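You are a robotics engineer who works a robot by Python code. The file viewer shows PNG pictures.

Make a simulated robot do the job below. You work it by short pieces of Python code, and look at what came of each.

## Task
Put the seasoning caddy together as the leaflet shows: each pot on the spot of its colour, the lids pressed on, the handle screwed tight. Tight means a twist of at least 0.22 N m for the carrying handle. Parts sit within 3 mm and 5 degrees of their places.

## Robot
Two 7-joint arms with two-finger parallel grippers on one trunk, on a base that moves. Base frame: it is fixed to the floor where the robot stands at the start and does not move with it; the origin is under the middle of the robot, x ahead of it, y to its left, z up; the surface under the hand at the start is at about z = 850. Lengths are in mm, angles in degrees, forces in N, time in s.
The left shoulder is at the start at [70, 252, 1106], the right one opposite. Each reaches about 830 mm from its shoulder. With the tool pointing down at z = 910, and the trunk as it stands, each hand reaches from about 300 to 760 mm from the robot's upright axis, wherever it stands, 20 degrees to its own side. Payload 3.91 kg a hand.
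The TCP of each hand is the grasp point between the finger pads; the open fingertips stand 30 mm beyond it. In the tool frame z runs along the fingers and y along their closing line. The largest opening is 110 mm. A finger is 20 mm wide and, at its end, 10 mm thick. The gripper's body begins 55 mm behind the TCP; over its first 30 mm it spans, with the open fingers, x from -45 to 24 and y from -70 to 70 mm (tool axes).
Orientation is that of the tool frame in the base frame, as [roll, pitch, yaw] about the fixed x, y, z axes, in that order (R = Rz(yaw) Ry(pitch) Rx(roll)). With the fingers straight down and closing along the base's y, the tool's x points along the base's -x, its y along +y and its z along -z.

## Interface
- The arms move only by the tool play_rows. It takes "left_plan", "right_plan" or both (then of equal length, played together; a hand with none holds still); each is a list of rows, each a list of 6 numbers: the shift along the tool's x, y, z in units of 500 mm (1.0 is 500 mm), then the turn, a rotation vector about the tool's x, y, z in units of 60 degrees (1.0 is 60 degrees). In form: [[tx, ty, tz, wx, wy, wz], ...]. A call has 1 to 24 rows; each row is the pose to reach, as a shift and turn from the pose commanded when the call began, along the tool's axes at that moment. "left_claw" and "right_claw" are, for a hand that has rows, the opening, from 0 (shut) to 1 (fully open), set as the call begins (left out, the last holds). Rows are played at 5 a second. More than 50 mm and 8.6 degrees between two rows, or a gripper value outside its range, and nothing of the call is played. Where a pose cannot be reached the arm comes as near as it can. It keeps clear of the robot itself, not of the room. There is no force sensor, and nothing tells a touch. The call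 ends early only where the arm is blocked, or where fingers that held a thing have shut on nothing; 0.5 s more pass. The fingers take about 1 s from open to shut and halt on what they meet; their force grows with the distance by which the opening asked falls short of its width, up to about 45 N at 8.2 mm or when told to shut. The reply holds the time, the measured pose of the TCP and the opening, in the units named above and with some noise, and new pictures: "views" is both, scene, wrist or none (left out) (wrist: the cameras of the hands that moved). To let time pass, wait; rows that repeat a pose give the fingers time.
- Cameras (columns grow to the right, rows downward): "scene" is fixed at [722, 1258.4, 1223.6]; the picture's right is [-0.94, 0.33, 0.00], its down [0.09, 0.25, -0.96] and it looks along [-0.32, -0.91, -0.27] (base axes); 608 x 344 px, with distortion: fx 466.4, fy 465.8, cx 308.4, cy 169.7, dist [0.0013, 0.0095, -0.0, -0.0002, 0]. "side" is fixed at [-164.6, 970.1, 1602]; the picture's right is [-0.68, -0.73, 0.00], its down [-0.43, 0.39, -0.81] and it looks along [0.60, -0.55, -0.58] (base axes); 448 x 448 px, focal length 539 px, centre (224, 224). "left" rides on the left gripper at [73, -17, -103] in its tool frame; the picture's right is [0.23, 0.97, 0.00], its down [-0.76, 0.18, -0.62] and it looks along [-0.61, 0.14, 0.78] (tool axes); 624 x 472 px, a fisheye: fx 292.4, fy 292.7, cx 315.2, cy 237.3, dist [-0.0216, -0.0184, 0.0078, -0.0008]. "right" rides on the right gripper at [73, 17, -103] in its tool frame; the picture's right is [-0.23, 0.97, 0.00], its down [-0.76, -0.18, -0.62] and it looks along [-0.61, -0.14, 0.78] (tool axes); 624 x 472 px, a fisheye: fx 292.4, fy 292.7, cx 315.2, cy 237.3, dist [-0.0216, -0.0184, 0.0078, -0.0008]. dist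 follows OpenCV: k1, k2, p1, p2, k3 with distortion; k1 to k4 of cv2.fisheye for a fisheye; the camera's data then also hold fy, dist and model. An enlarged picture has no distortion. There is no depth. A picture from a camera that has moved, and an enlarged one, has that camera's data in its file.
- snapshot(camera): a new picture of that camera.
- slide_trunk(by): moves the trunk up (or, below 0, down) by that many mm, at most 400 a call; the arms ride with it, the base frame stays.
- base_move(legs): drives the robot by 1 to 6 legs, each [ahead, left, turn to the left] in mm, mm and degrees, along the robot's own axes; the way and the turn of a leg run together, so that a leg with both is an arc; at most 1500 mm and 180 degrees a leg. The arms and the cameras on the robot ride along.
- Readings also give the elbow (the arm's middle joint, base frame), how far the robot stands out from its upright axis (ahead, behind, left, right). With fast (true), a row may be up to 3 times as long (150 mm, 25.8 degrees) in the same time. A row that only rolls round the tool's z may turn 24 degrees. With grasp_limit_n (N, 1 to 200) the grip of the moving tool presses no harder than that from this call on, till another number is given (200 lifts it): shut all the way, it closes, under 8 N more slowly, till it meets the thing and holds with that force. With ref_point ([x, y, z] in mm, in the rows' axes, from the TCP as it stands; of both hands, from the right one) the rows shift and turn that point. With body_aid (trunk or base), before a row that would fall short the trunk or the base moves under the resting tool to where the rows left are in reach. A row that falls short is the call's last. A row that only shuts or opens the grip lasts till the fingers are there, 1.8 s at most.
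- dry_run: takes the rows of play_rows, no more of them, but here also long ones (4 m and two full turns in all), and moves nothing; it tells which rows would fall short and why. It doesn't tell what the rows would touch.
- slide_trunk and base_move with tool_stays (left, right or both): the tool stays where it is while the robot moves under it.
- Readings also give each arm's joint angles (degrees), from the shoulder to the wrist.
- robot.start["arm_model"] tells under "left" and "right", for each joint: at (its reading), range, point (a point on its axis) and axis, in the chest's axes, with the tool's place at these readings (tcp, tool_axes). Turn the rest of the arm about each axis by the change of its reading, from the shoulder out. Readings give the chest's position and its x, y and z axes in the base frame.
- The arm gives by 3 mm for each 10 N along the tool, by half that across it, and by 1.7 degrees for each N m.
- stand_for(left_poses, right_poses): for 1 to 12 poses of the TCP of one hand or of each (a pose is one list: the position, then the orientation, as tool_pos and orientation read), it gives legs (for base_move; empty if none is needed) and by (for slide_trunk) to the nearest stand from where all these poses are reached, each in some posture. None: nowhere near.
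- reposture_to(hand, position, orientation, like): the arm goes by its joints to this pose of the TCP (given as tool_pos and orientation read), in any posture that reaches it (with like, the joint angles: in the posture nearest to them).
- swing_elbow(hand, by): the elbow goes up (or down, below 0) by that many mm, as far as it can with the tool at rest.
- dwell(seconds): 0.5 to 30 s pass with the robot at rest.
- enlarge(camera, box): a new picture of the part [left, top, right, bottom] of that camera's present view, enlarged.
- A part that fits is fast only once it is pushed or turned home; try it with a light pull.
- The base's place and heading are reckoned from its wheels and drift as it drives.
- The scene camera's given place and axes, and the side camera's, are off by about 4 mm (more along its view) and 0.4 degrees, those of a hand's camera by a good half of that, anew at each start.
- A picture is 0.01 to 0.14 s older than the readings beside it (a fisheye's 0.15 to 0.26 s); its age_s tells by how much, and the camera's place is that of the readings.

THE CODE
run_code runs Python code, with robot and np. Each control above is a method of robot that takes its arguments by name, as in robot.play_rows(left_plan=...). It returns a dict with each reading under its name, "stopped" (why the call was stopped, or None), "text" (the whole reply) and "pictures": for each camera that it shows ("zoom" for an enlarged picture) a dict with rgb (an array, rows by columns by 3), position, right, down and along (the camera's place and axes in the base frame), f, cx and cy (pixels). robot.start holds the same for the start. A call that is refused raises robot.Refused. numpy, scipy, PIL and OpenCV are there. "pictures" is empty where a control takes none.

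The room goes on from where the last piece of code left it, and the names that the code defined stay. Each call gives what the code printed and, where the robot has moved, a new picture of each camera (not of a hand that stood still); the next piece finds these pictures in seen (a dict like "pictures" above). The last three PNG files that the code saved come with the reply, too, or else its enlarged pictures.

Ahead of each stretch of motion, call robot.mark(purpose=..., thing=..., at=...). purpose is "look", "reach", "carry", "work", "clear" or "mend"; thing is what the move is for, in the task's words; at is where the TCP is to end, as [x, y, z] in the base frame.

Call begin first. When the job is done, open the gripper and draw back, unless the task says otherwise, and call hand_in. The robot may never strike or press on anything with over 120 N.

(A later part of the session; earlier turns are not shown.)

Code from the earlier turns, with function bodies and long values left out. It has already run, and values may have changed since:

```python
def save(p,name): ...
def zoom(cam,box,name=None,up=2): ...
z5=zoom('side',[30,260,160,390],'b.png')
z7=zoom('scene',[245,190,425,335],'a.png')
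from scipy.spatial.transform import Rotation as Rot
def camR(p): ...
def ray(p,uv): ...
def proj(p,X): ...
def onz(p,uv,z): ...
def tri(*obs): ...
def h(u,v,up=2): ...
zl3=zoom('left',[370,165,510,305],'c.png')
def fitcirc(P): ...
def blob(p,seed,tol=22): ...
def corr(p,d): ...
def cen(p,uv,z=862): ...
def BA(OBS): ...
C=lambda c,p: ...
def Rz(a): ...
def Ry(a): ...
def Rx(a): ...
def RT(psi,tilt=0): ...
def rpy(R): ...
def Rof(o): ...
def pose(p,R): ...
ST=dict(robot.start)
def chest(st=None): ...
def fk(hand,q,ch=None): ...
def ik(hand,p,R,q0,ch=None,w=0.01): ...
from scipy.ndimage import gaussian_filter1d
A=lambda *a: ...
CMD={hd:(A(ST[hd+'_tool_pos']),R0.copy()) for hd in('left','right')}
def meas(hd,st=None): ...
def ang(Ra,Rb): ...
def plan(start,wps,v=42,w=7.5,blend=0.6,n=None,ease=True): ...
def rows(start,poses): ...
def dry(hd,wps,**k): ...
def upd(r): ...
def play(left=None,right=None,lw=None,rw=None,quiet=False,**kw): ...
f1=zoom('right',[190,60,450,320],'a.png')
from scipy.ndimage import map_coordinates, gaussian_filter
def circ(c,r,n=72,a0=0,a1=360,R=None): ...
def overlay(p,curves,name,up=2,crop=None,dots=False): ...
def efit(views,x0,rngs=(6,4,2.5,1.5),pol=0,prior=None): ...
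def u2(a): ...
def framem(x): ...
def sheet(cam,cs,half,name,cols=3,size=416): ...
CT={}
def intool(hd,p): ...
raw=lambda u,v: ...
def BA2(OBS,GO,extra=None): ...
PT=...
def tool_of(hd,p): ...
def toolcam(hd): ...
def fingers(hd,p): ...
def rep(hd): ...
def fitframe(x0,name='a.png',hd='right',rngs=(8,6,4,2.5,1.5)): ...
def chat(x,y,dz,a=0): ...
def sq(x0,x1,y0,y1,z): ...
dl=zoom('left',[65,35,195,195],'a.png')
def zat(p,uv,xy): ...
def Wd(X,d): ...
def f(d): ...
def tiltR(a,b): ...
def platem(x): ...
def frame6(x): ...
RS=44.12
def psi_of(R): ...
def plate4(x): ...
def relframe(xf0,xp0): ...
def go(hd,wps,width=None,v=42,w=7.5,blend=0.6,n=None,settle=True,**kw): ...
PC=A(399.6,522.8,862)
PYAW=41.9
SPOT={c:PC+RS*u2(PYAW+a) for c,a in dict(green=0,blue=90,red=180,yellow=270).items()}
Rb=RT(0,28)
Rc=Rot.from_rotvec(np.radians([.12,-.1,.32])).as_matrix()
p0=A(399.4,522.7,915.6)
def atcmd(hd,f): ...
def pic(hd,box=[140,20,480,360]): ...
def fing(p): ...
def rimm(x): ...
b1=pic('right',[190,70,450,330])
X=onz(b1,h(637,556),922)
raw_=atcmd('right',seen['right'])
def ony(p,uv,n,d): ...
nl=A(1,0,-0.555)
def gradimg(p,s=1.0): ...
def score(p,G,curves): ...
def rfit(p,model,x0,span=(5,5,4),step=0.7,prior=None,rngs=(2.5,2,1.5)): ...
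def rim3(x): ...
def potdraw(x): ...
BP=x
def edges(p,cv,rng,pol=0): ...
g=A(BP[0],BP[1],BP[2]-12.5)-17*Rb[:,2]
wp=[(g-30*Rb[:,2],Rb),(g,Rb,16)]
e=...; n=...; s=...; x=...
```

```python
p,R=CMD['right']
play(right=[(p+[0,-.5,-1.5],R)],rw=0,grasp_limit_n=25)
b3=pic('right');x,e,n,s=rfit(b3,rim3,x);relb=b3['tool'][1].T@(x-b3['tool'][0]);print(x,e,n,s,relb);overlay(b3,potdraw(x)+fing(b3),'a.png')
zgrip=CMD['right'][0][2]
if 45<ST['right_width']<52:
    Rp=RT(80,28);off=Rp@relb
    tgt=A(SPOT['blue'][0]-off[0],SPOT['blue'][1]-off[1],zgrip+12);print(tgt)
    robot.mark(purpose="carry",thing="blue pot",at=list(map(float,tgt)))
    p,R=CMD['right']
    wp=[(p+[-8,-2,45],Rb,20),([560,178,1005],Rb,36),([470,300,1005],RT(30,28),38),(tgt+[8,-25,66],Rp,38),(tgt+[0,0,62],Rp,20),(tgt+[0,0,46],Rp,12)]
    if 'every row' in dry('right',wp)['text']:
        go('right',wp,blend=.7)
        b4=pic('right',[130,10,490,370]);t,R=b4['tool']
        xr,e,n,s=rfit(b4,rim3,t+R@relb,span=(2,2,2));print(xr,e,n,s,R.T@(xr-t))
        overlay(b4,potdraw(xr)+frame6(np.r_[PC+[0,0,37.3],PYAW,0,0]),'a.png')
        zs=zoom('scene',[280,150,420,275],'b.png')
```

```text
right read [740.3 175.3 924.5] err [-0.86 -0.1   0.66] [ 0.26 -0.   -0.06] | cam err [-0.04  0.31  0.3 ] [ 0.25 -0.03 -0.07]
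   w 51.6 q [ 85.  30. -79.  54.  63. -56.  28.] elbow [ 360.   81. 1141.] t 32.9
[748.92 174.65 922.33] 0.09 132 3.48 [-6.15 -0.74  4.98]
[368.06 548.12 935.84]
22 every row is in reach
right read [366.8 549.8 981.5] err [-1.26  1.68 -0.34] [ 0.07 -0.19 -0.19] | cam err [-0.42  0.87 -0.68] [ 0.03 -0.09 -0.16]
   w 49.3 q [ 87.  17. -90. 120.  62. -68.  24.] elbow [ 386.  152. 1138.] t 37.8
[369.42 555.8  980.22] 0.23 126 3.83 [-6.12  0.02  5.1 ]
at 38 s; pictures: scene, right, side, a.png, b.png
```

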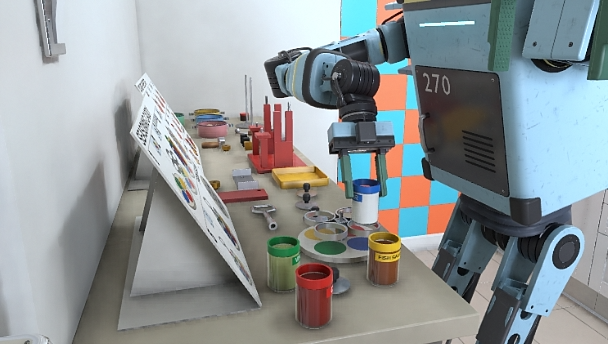

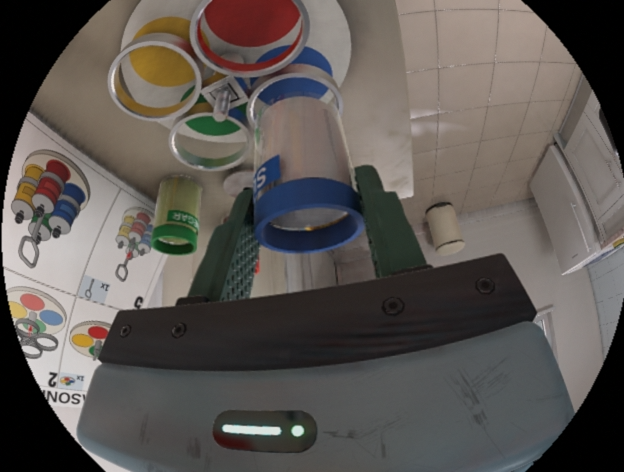

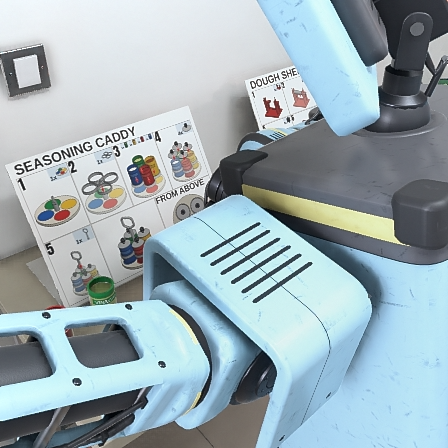

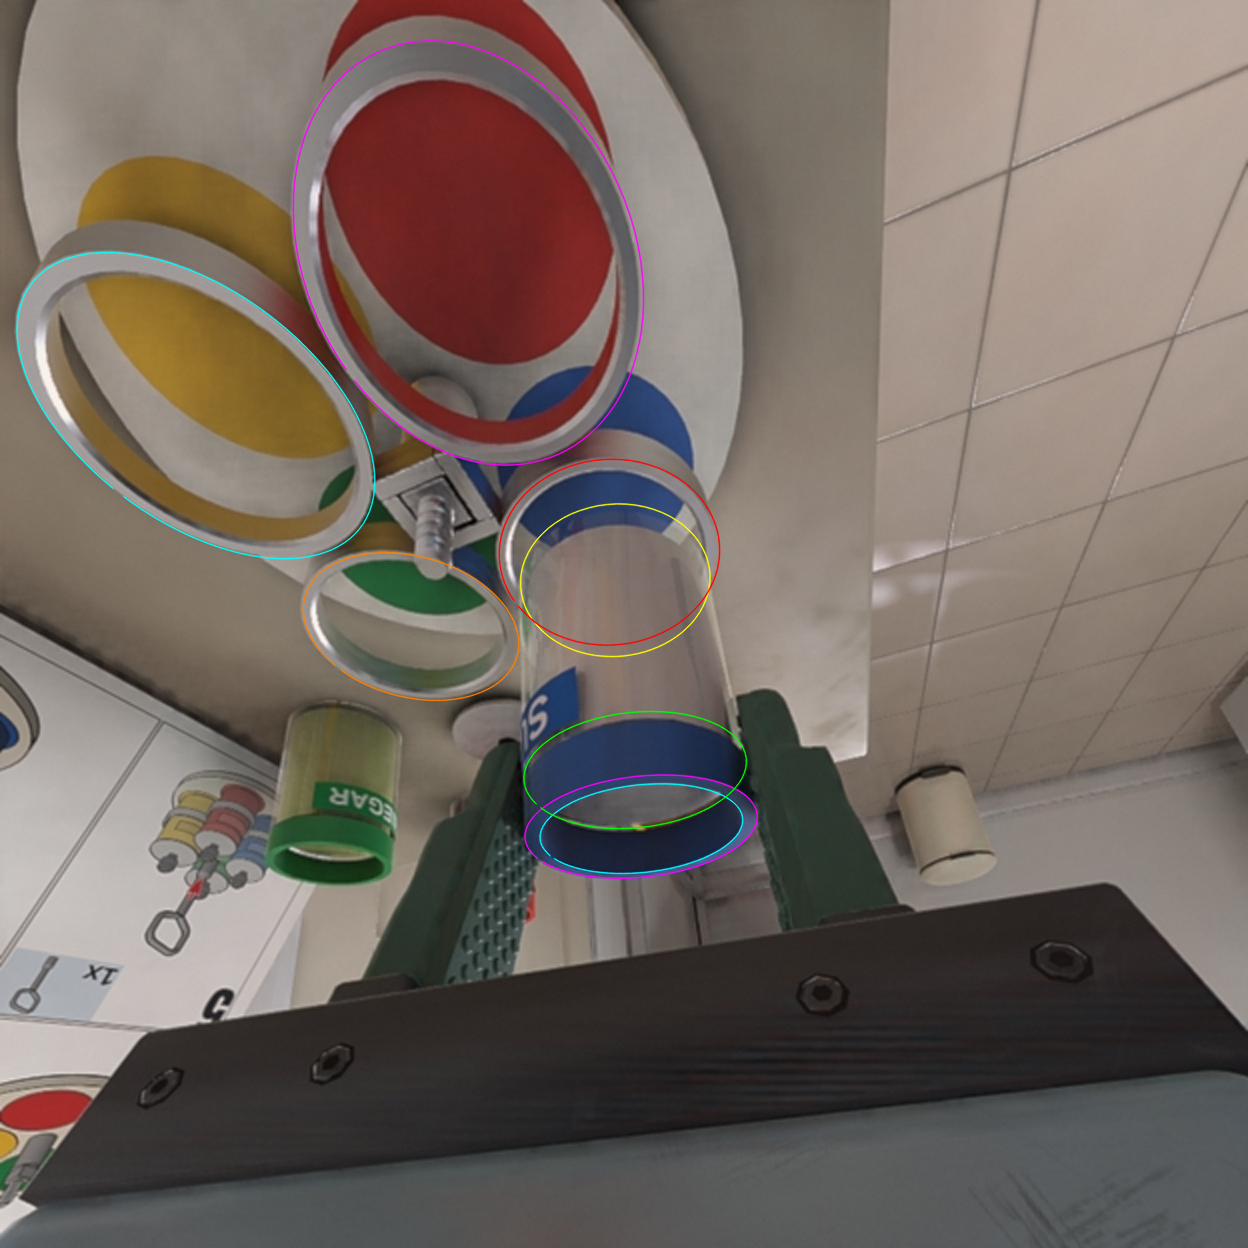

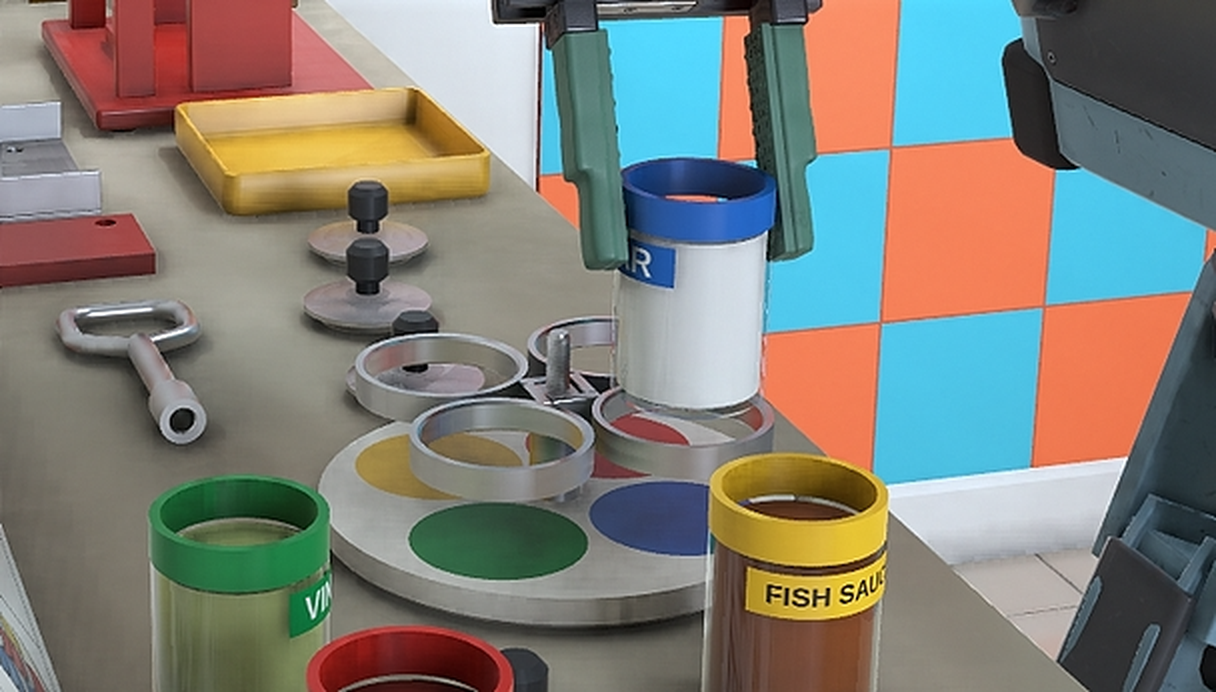

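```python
def go(hd,wps,width=None,v=42,w=7.5,blend=0.6,n=None,settle=True,**kw):
    ps=plan(CMD[hd],wps,v=v,w=w,blend=blend,n=n)
    if settle: ps=ps+[ps[-1]]*2
    return play(**{hd:ps,hd[0]+'w':width},**kw)
def potm(p,zc=-68.5,rc=21.6):
    def m(x):
        R=tiltR(x[3],x[4]);d=p['position']-x[:3];a=round(np.degrees(np.arctan2(d[1],d[0]))/10)*10
        return [circ(x[:3],24.9,R=R),circ(x[:3],21.8,R=R),circ(x[:3]+R@[0,0,-12],24.9,n=30,a0=a-60,a1=a+60,R=R),circ(x[:3]+R@[0,0,zc],rc,n=30,a0=a-65,a1=a+65,R=R)]
    return m
for nm,p,x0 in[('b1',b1,[749.14,175.9,922.83]),('b3',b3,[748.92,174.65,922.33]),('zl3',C('left',zl3),[387.25,665.96,922.3])]:
    print(nm,efit([(p,lambda x:potm(p,x[3],x[4])(np.r_[x[:3],0,0]))],x0+[-68,21.6],rngs=(3,2.5,2,1.5)))
xf,e,n=efit([(b4,frame6)],np.r_[PC+[0,0,37.3],PYAW,0,0],rngs=(4,3,2,1.5));print('frame',xf,e,n,'blue ring',xf[:3]+RS*u2(xf[3]+90))
xp,e,n=efit([(b4,potm(b4))],np.r_[xr,0,0],rngs=(3,2.5,2,1.5));print('pot',xp,e,n)
ss=C('scene',zs)
xf2,e,n=efit([(ss,frame6)],[398.4,522,900.4,42.2,0.1,0.1],rngs=(3,2,1.5));print('frame',xf2,e,n,'blue ring',xf2[:3]+RS*u2(xf2[3]+90))
print('plate',efit([(ss,plate4)],[398.5,521.9,863.1,42.2,0.1,0.1],rngs=(3,2,1.5)))
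xp2,e,n,s=rfit(ss,potm(ss),np.r_[xr,0,0],span=(3,3,0),prior=lambda x:A([(x[1]-555)*3,x[3]*3]));print('pot',xp2,e,n)
overlay(ss,potm(ss)(xp2)+frame6(xf2),'a.png')
print(efit([(C('right',f1),lambda x:framem(np.r_[661.47,-508.37,859.55-x[1],41.04,44.1,x[0]]))],[25.8,1],rngs=(1.5,1.5)))
```

```text
b1 (array([749.33, 175.87, 922.71, -67.76,  22.81]), 0.15, 202)
b3 (array([748.89, 174.65, 922.34, -68.21,  22.59]), 0.1, 188)
zl3 (array([387.11, 665.7 , 922.58, -67.8 ,  22.89]), 0.09, 191)
frame [400.5  522.8  898.1   41.73  -0.05  -0.14] 0.08 309 blue ring [371.13 555.73 898.1 ]
pot [369.13 555.12 980.57  -0.47  -0.37] 0.21 185
frame [398.57 523.31 901.13  41.84   1.16   0.11] 0.34 256 blue ring [369.14 556.18 901.13]
plate (array([398.49, 521.74, 863.08,  42.21,   0.07,   0.13]), 0.12, 389)
pot [368.97 558.62 980.84   0.17  -0.28] 0.18 147
(array([25.94,  1.11]), 0.14, 208)
at 38 s; pictures: a.png
```

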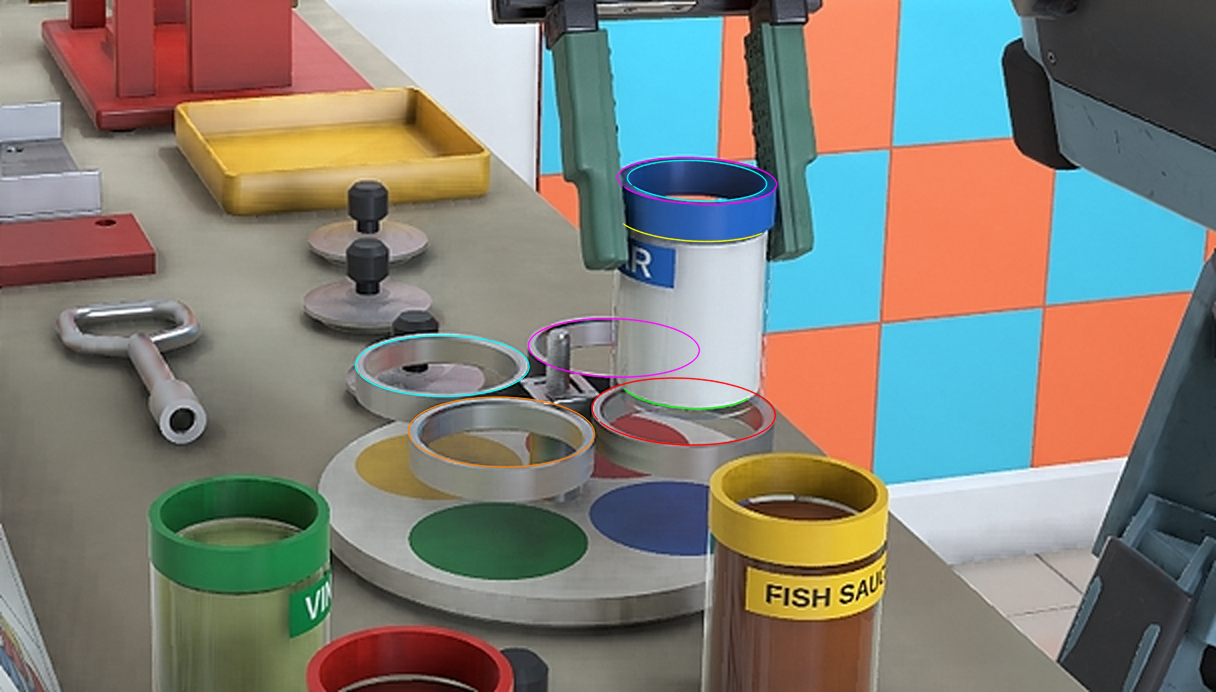

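```python
def potm(p,zc=-67.9,rc=22.8):
    def m(x):
        R=tiltR(x[3],x[4]);d=p['position']-x[:3];a=round(np.degrees(np.arctan2(d[1],d[0]))/10)*10
        return [circ(x[:3],24.9,R=R),circ(x[:3],21.8,R=R),circ(x[:3]+R@[0,0,-12],24.9,n=30,a0=a-60,a1=a+60,R=R),circ(x[:3]+R@[0,0,zc],rc,n=30,a0=a-60,a1=a+60,R=R)]
    return m
p,R=CMD['right'];d=A(1.5,0,0)
go('right',[(p+d+[0,0,-4],R,5),(p+d+[0,0,-16],R,8),(p+d+[0,0,-41],R,15),(p+d+[0,0,-47.3],R,6)],blend=.4)
b5=pic('right',[130,10,490,370]);t,R=b5['tool']
xf,e,n=efit([(b5,frame6)],np.r_[PC+[.5,0,37],PYAW,0,0],rngs=(5,4,3,2,1.5));print('frame',xf,e,n,'blue ring',xf[:3]+RS*u2(xf[3]+90))
xp,e,n=efit([(b5,potm(b5))],np.r_[t+R@relb,0,0],rngs=(3,2.5,2,1.5));print('pot',xp,e,n,'above frame',xp[2]-xf[2])
overlay(b5,potm(b5)(xp)+frame6(xf),'a.png');zs=zoom('scene',[280,170,420,275],'b.png')
```

```text
right read [368.4 549.2 936.4] err [-1.16  1.08  1.86] [ 0.17 -0.21 -0.19] | cam err [-0.59 -0.82  1.65] [ 0.15 -0.1  -0.16]
   w 49.3 q [ 83.  17. -93. 117.  57. -64.  22.] elbow [ 378.  153. 1113.] t 39.5
frame [400.5  523.27 898.12  41.75  -0.12  -0.17] 0.09 275 blue ring [371.12 556.19 898.12]
pot [370.91 555.85 932.91  -0.02  -0.46] 0.12 176 above frame 34.79437351773515
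at 40 s; pictures: scene, right, side, a.png, b.png
```

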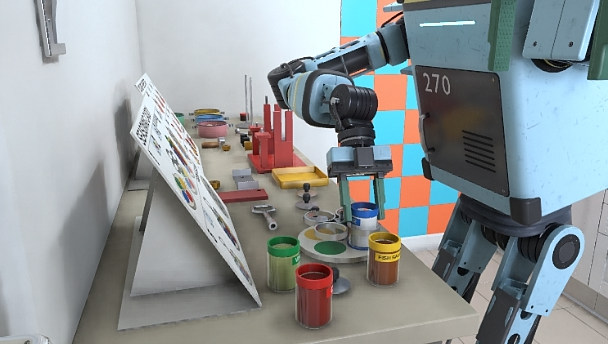

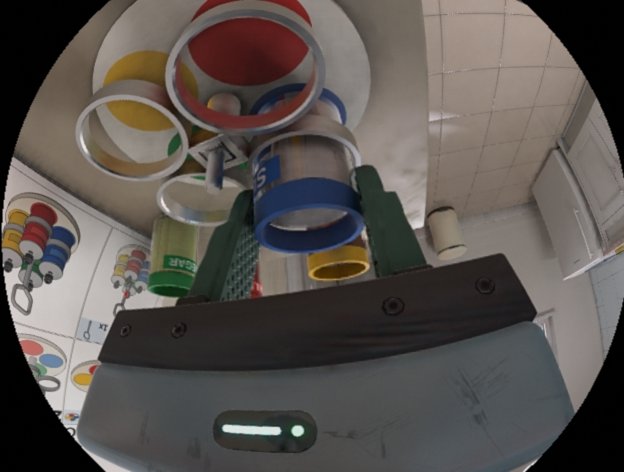

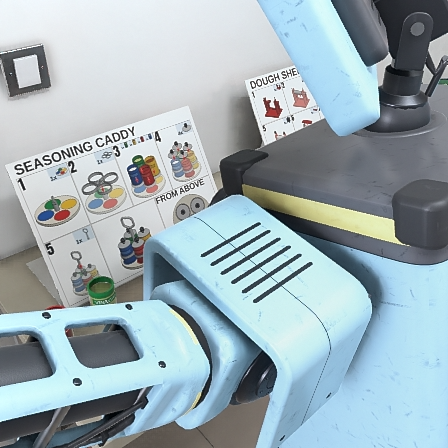

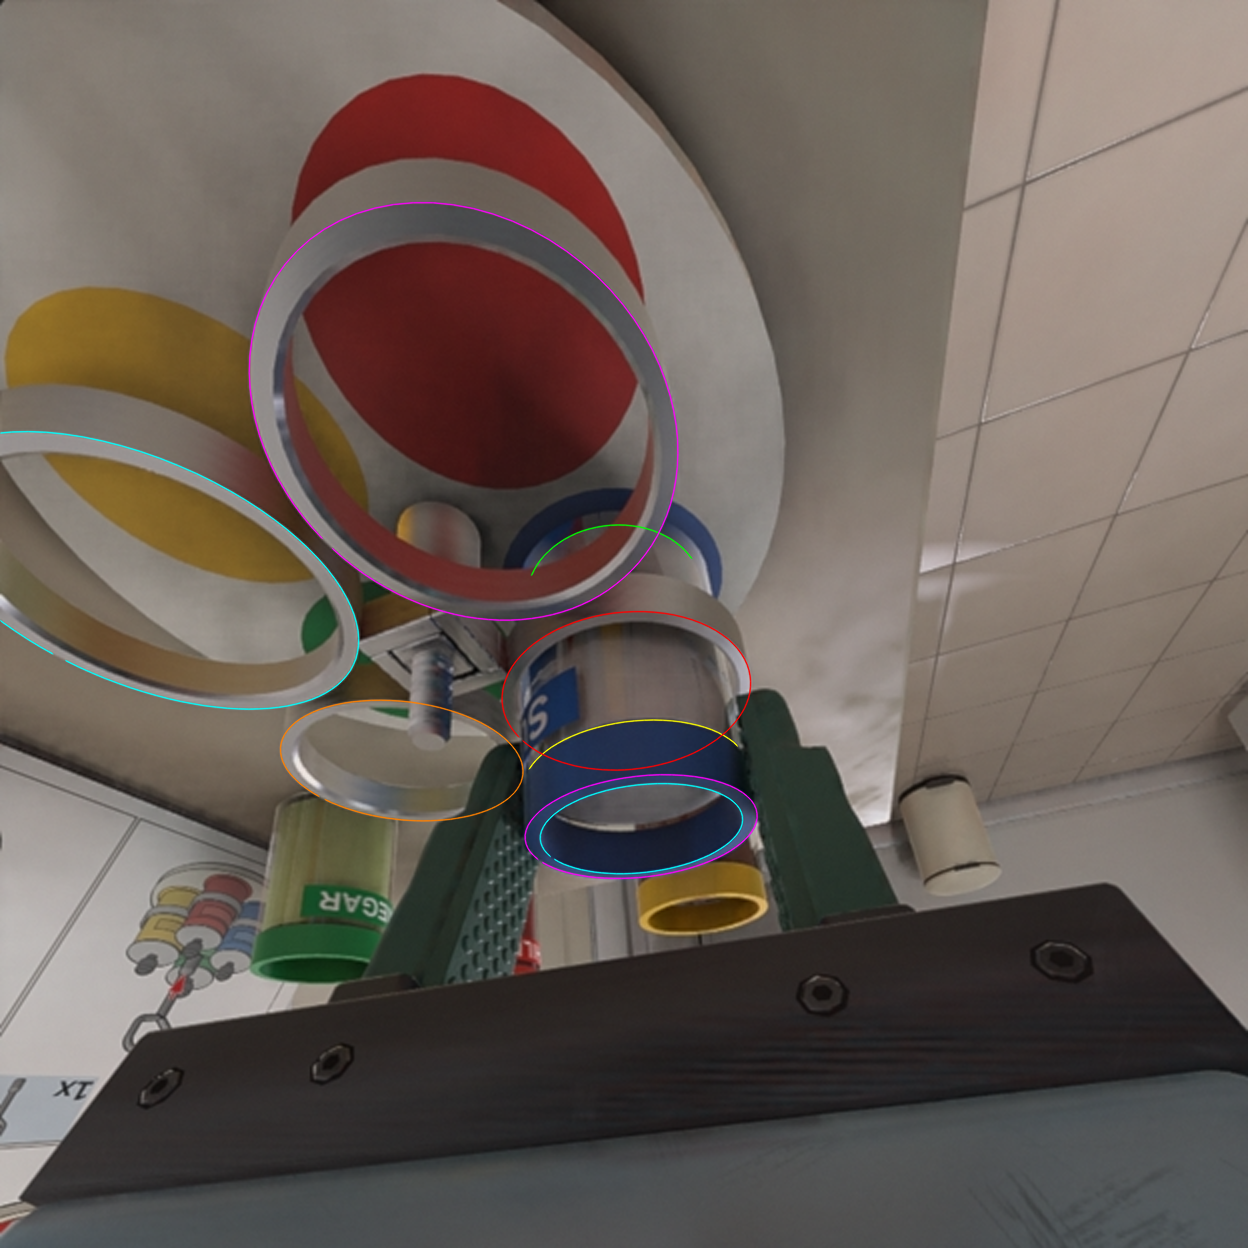

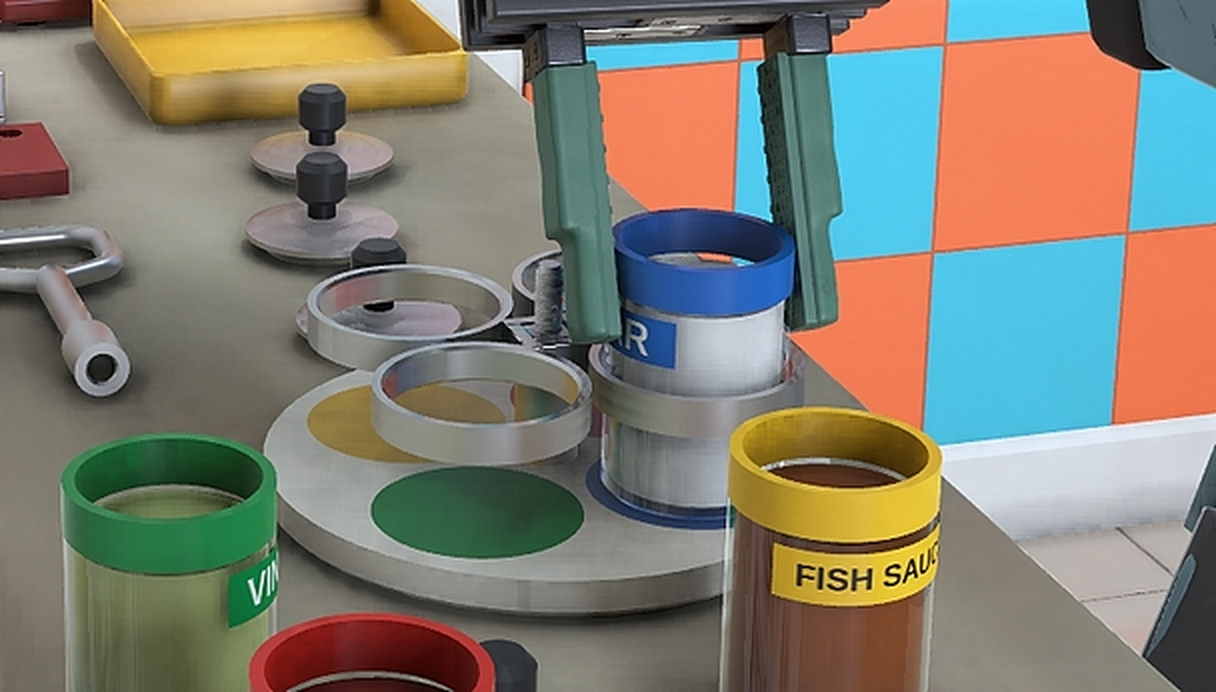

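```python
def both(lw_,rw_,lw=None,rw=None,settle=True,blend=.6,**kw):
    a=plan(CMD['left'],lw_,blend=blend);b=plan(CMD['right'],rw_,blend=blend);n=max(len(a),len(b))
    a=plan(CMD['left'],lw_,n=n,blend=blend);b=plan(CMD['right'],rw_,n=n,blend=blend)
    if n<=24:
        r=robot.dry_run(left_plan=rows(CMD['left'],a),right_plan=rows(CMD['right'],b));print(n,r['text'])
        if 'every row' not in r['text']: raise RuntimeError('not in reach')
    if settle: a+=[a[-1]]*2;b+=[b[-1]]*2
    return play(left=a,right=b,lw=lw,rw=rw,**kw)
L=lambda p:[round(float(a),1) for a in p]
p,R=CMD['right']
robot.mark(purpose="clear",thing="blue pot",at=[393,311,945])
play(right=[CMD['right']],rw=64,grasp_limit_n=200)
GP,YP,RP=A(540.5,626,922),A(387.3,663.8,922),A(527.5,728,922)
robot.mark(purpose="reach",thing="green pot",at=L(GP+[0,0,4]))
both([([480,740,1090],RT(25)),(GP+[0,0,85],RT(42)),(GP+[0,0,55],RT(42),22)],
     [(p+[-1,-8,45],R,22),([380,440,1000],RT(62,16)),([393,311,975],RT(42)),([393,311,945],RT(42),25)],lw=76,rw=64)
g1=pic('left');x,e,n,s=rfit(g1,rim3,GP);print(x,e,n,s);overlay(g1,potm(g1)(np.r_[x,0,0])+fing(g1),'a.png');GP1=x
```

```text
right read [369.5 548.3 935.2] err [-0.06  0.18  0.66] [ 0.3  -0.05 -0.2 ] | cam err [-0.86  0.33 -0.34] [ 0.22 -0.06 -0.2 ]
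   w 64.1 q [ 83.  17. -93. 117.  57. -64.  22.] elbow [ 380.  153. 1111.] t 40.1
12 left hand would fall short: row 10, 11, 12 (row 10: joint 1, 2 at its end (1 is at the shoulder); short by 5.0 mm and 0.0 degrees; another posture of the arm reaches the last pose; with body_aid the robot looks for a place from which the rows are in reach)
Traceback (most recent call last):
  File "code37", line 16, in <module>
    both([([480,740,1090],RT(25)),(GP+[0,0,85],RT(42)),(GP+[0,0,55],RT(42),22)],
    ~~~~^^^^^^^^^^^^^^^^^^^^^^^^^^^^^^^^^^^^^^^^^^^^^^^^^^^^^^^^^^^^^^^^^^^^^^^^
  File "code37", line 7, in both
    if 'every row' not in r['text']: raise RuntimeError('not in reach')
                                     ^^^^^^^^^^^^^^^^^^^^^^^^^^^^^^^^^^
RuntimeError: not in reach
at 40 s; pictures: scene, right, side
```

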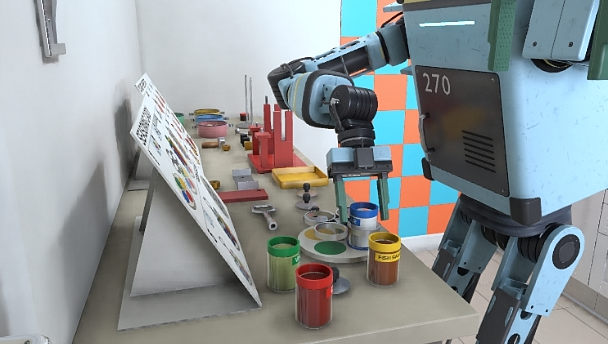

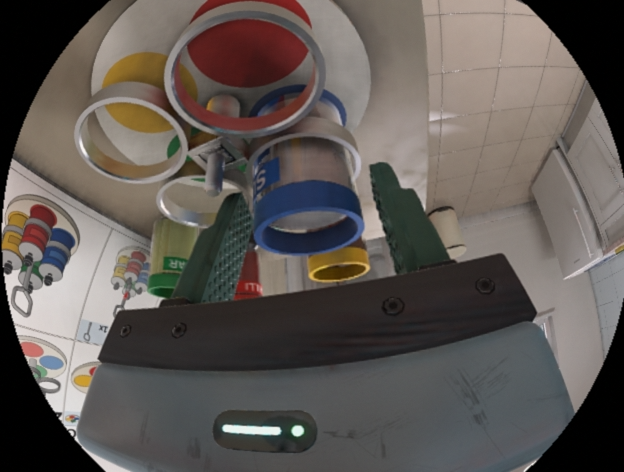

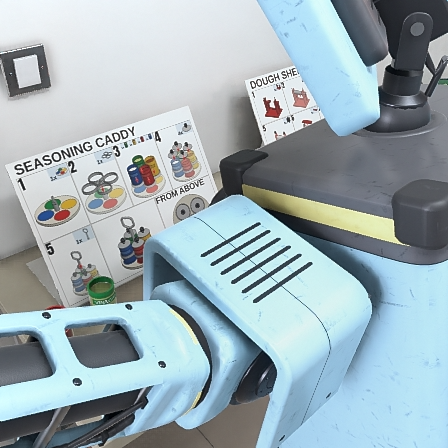

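```python
tail=[(GP+[0,0,85],RT(42)),(GP+[0,0,4],RT(42)),(SPOT['yellow']+[0,0,76],RT(-48))]
for via in [[([480,880,1080],RT(15))],[([400,880,1030],RT(15))],[([560,850,1150],RT(15))],[([560,760,1200],RT(15))],[([380,760,1180],RT(15))],[([560,850,1040],RT(15))]]:
    print(via[0][0]);dry('left',via+tail)
q0=A(ST['left_joint angles'])
for tp,ps in[(GP+[0,0,85],42),(GP+[-20,20,130],30)]:
    q1,e=ik('left',tp,RT(ps),[85,35,-75,100,70,-95,80],w=0.02);print(q1,e)
    for s in np.linspace(0,1,7):
        p_,R_,pts=fk('left',q0+s*(q1-q0));print(p_.round(0),R_[:,2],pts[3].round(0))
```

```text
[480, 880, 1080]
24 left hand would fall short: row 11, 12, 13, 14, 15, 16, 17, 18, 19, 20, 21, 22, 23, 24 (row 11: joint 1, 2 at its end (1 is at the shoulder); short by 24.0 mm and 1.0 degrees; the last pose is in reach with the trunk moved by -150.0 mm; with body_aid the robot looks for a place from which the rows are in reach)
[400, 880, 1030]
24 left hand would fall short: row 11, 12, 13, 14, 15, 16, 17, 18, 19, 20, 21, 22, 23, 24 (row 11: joint 1, 2 at its end (1 is at the shoulder); short by 10.0 mm and 1.0 degrees; the last pose is in reach with the trunk moved by -150.0 mm; with body_aid the robot looks for a place from which the rows are in reach)
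[560, 850, 1150]
24 left hand would fall short: row 11, 12, 13, 14, 15, 16, 17, 18, 19, 20, 21, 22, 23, 24 (row 11: joint 1, 2 at its end (1 is at the shoulder); short by 18.0 mm and 1.0 degrees; the last pose is in reach with the trunk moved by -150.0 mm; with body_aid the robot looks for a place from which the rows are in reach)
[560, 760, 1200]
24 left hand would fall short: row 11, 12, 13, 14, 15, 16, 17, 18, 19, 20, 21, 22, 23, 24 (row 11: joint 1, 2 at its end (1 is at the shoulder); short by 23.0 mm and 2.0 degrees; the last pose is in reach with the trunk moved by -150.0 mm; with body_aid the robot looks for a place from which the rows are in reach)
[380, 760, 1180]
24 left hand would fall short: row 10, 11, 12, 13, 14, 15, 16, 17, 18, 19, 20, 21, 22, 23, 24 (row 10: joint 1, 2 at its end (1 is at the shoulder); short by 4.0 mm and 0.0 degrees; the last pose is in reach with the trunk moved by -150.0 mm; with body_aid the robot looks for a place from which the rows are in reach)
[560, 850, 1040]
24 left hand would fall short: row 11, 12, 13, 14, 15, 16, 17, 18, 19, 20, 21, 22, 23, 24 (row 11: joint 1, 2 at its end (1 is at the shoulder); short by 10.0 mm and 1.0 degrees; the last pose is in reach with the trunk moved by -150.0 mm; with body_aid the robot looks for a place from which the rows are in reach)
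[  86.35   31.    -71.2    94.71   75.44 -100.33  102.03] 0.0035193791739797737
[ 366.  909. 1219.] [ 0.  0. -1.] [  84. 1030. 1375.]
[ 380.  940. 1165.] [ 0.02 -0.14 -0.99] [  85. 1056. 1296.]
[ 408.  930. 1101.] [ 0.01 -0.26 -0.97] [ 115. 1060. 1220.]
[ 447.  881. 1046.] [-0.04 -0.31 -0.95] [ 169. 1041. 1161.]
[ 487.  804. 1012.] [-0.09 -0.29 -0.95] [ 237. 1001. 1128.]
[ 519.  714. 1000.] [-0.09 -0.18 -0.98] [ 306.  944. 1125.]
[ 541.  626. 1007.] [ 0. -0. -1.] [ 364.  875. 1149.]
[  90.23   35.56  -69.69  101.11   81.02 -103.88   92.59] 0.002613158553187305
[ 366.  909. 1219.] [ 0.  0. -1.] [  84. 1030. 1375.]
[ 374.  936. 1171.] [ 0.02 -0.14 -0.99] [  83. 1055. 1300.]
[ 398.  924. 1116.] [ 0.   -0.25 -0.97] [ 111. 1060. 1229.]
[ 433.  878. 1072.] [-0.04 -0.3  -0.95] [ 163. 1045. 1174.]
[ 471.  807. 1046.] [-0.08 -0.28 -0.96] [ 230. 1011. 1145.]
[ 501.  725. 1042.] [-0.08 -0.18 -0.98] [ 298.  961. 1145.]
[ 521.  646. 1052.] [ 0. -0. -1.] [ 356.  898. 1173.]
at 40 s; pictures: scene, side
```

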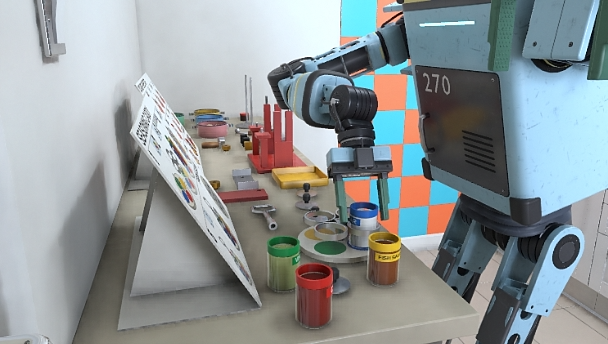

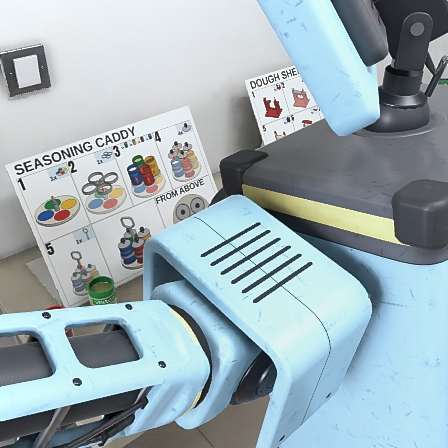

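```python
p,R=CMD['right']
robot.mark(purpose="clear",thing="blue pot",at=[393,311,945])
wp=[(p+[-1,-8,45],R,22),([380,440,1000],RT(62,16)),([393,311,975],RT(42)),([393,311,945],RT(42),25)]
if 'every row' in dry('right',wp)['text']:
    go('right',wp,width=48,settle=False)
    robot.mark(purpose="reach",thing="green pot",at=L(GP+[0,0,4]))
    tp=A(538,629,1008)
    r=robot.reposture_to(hand='left',position=L(tp),orientation=L(rpy(RT(42))),like=[86,31,-71,95,75,-100,102]);upd(r);print(r['stopped'])
    CMD['left']=(tp,RT(42));rep('left');rep('right')
    g1=pic('left');x,e,n,s=rfit(g1,rim3,GP);print(x,e,n,s);overlay(g1,potm(g1)(np.r_[x,0,0])+fing(g1),'a.png');GP1=x
```

```text
11 every row is in reach
right read [393.6 310.7 944.4] err [ 0.6 -0.3 -0.6] [ 0.41 -0.3   0.  ] | cam err [ 1.4  -0.8  -0.56] [ 0.35 -0.28 -0.1 ]
   w 49.5 q [ 90.  44. -93. 126.  74. -85.  40.] elbow [ 322.   11. 1165.] t 42.8
None
left read [ 537.6  628.6 1006.9] err [-0.4 -0.4 -1.1] [ 0.28 -0.16  0.2 ] | cam err [-0.47  1.14 -1.37] [ 0.19 -0.16  0.25]
   w 110.1 q [  85.   31.  -69.   96.   74. -102.  102.] elbow [ 360.  876. 1143.] t 46.6
right read [393.6 310.8 944. ] err [ 0.6 -0.2 -1. ] [ 0.42 -0.02  0.  ] | cam err [ 1.05  0.02 -0.43] [ 0.4  -0.1  -0.07]
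   w 49.2 q [ 90.  44. -93. 126.  74. -85.  40.] elbow [ 322.   11. 1165.] t 46.6
[543.14 626.29 922.27] 0.11 139 3.58
at 47 s; pictures: scene, right, left, side, a.png
```

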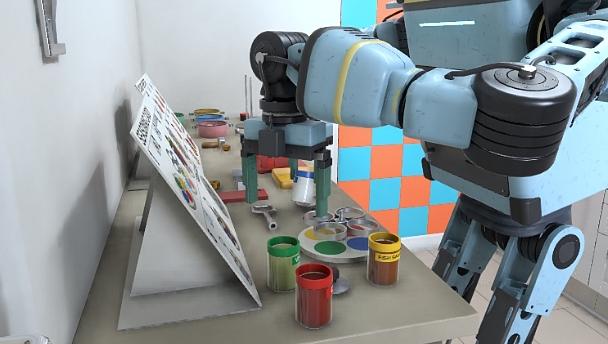

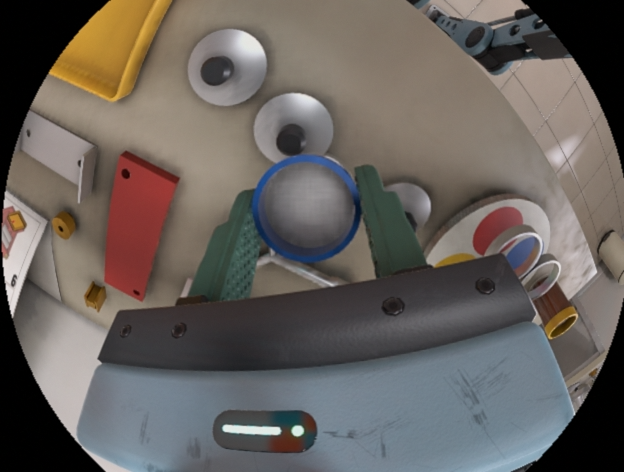

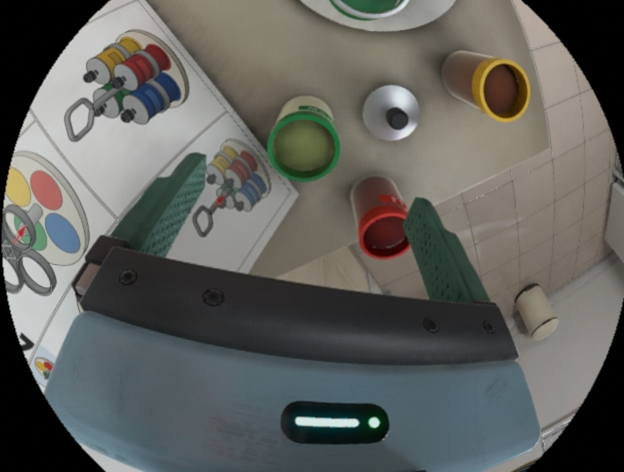

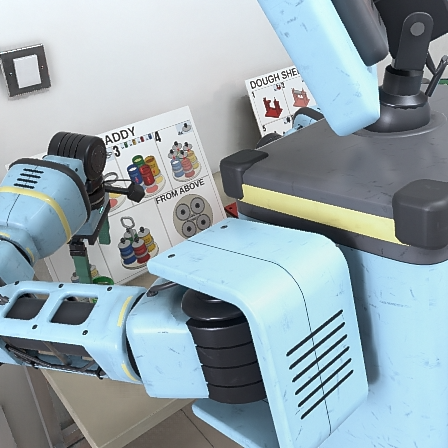

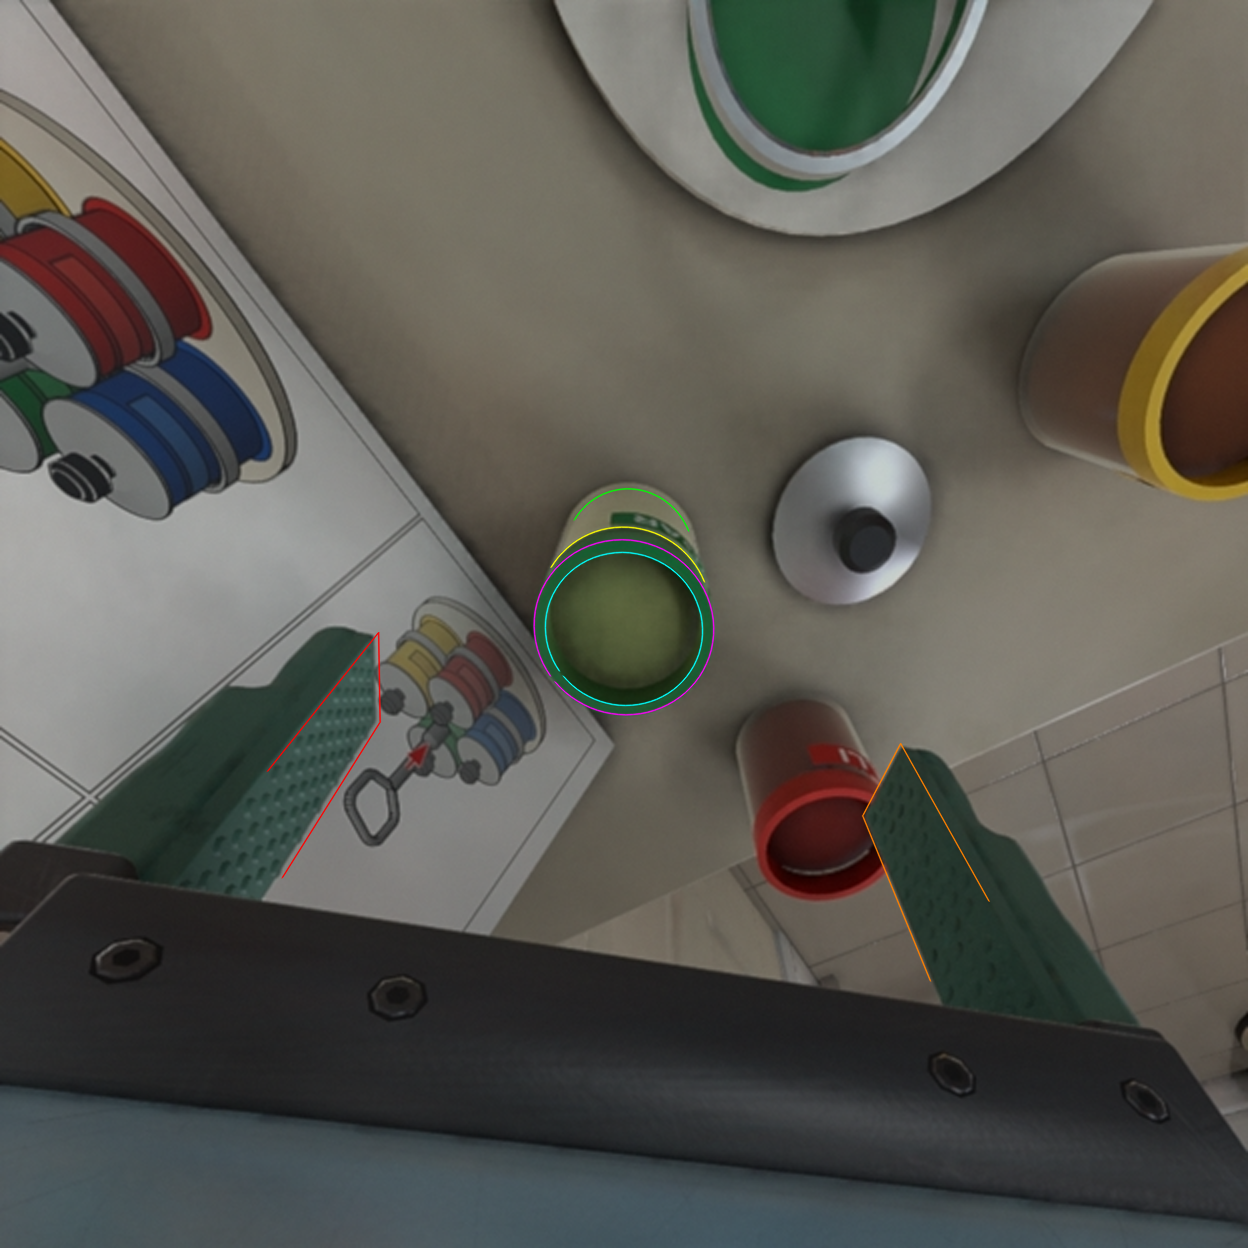

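```python
m1=pic('right',[200,60,440,300]);t,R=m1['tool']
zs=zoom('scene',[260,160,400,275],'b.png')
zs2_=zoom('scene',[275,160,345,225],'c.png')
def potg(x): # general pose: rim centre, tilt rotvec
    R=tiltR(x[3],x[4]);return [circ(x[:3],24.9,R=R),circ(x[:3],21.8,R=R)]
up=-(R@A(np.sin(np.radians(28)),0,np.cos(np.radians(28))));rv=np.cross([0,0,1],up);rv=rv/np.linalg.norm(rv)*28
x,e,n,s=rfit(m1,potg,np.r_[t+R@A(0,0,18),rv[:2]],span=(6,6,6));print(x,e,n,s,R.T@(x[:3]-t),R.T@tiltR(x[3],x[4])[:,2])
overlay(m1,potg(x)+fing(m1),'a.png');XB=x
```

```text
[391.29 309.05 921.48 -19.01  20.31] 0.34 37 2.07 [ 2.7  -0.42 23.5 ] [-0.47  0.01 -0.88]
at 47 s; pictures: b.png, c.png, a.png
```

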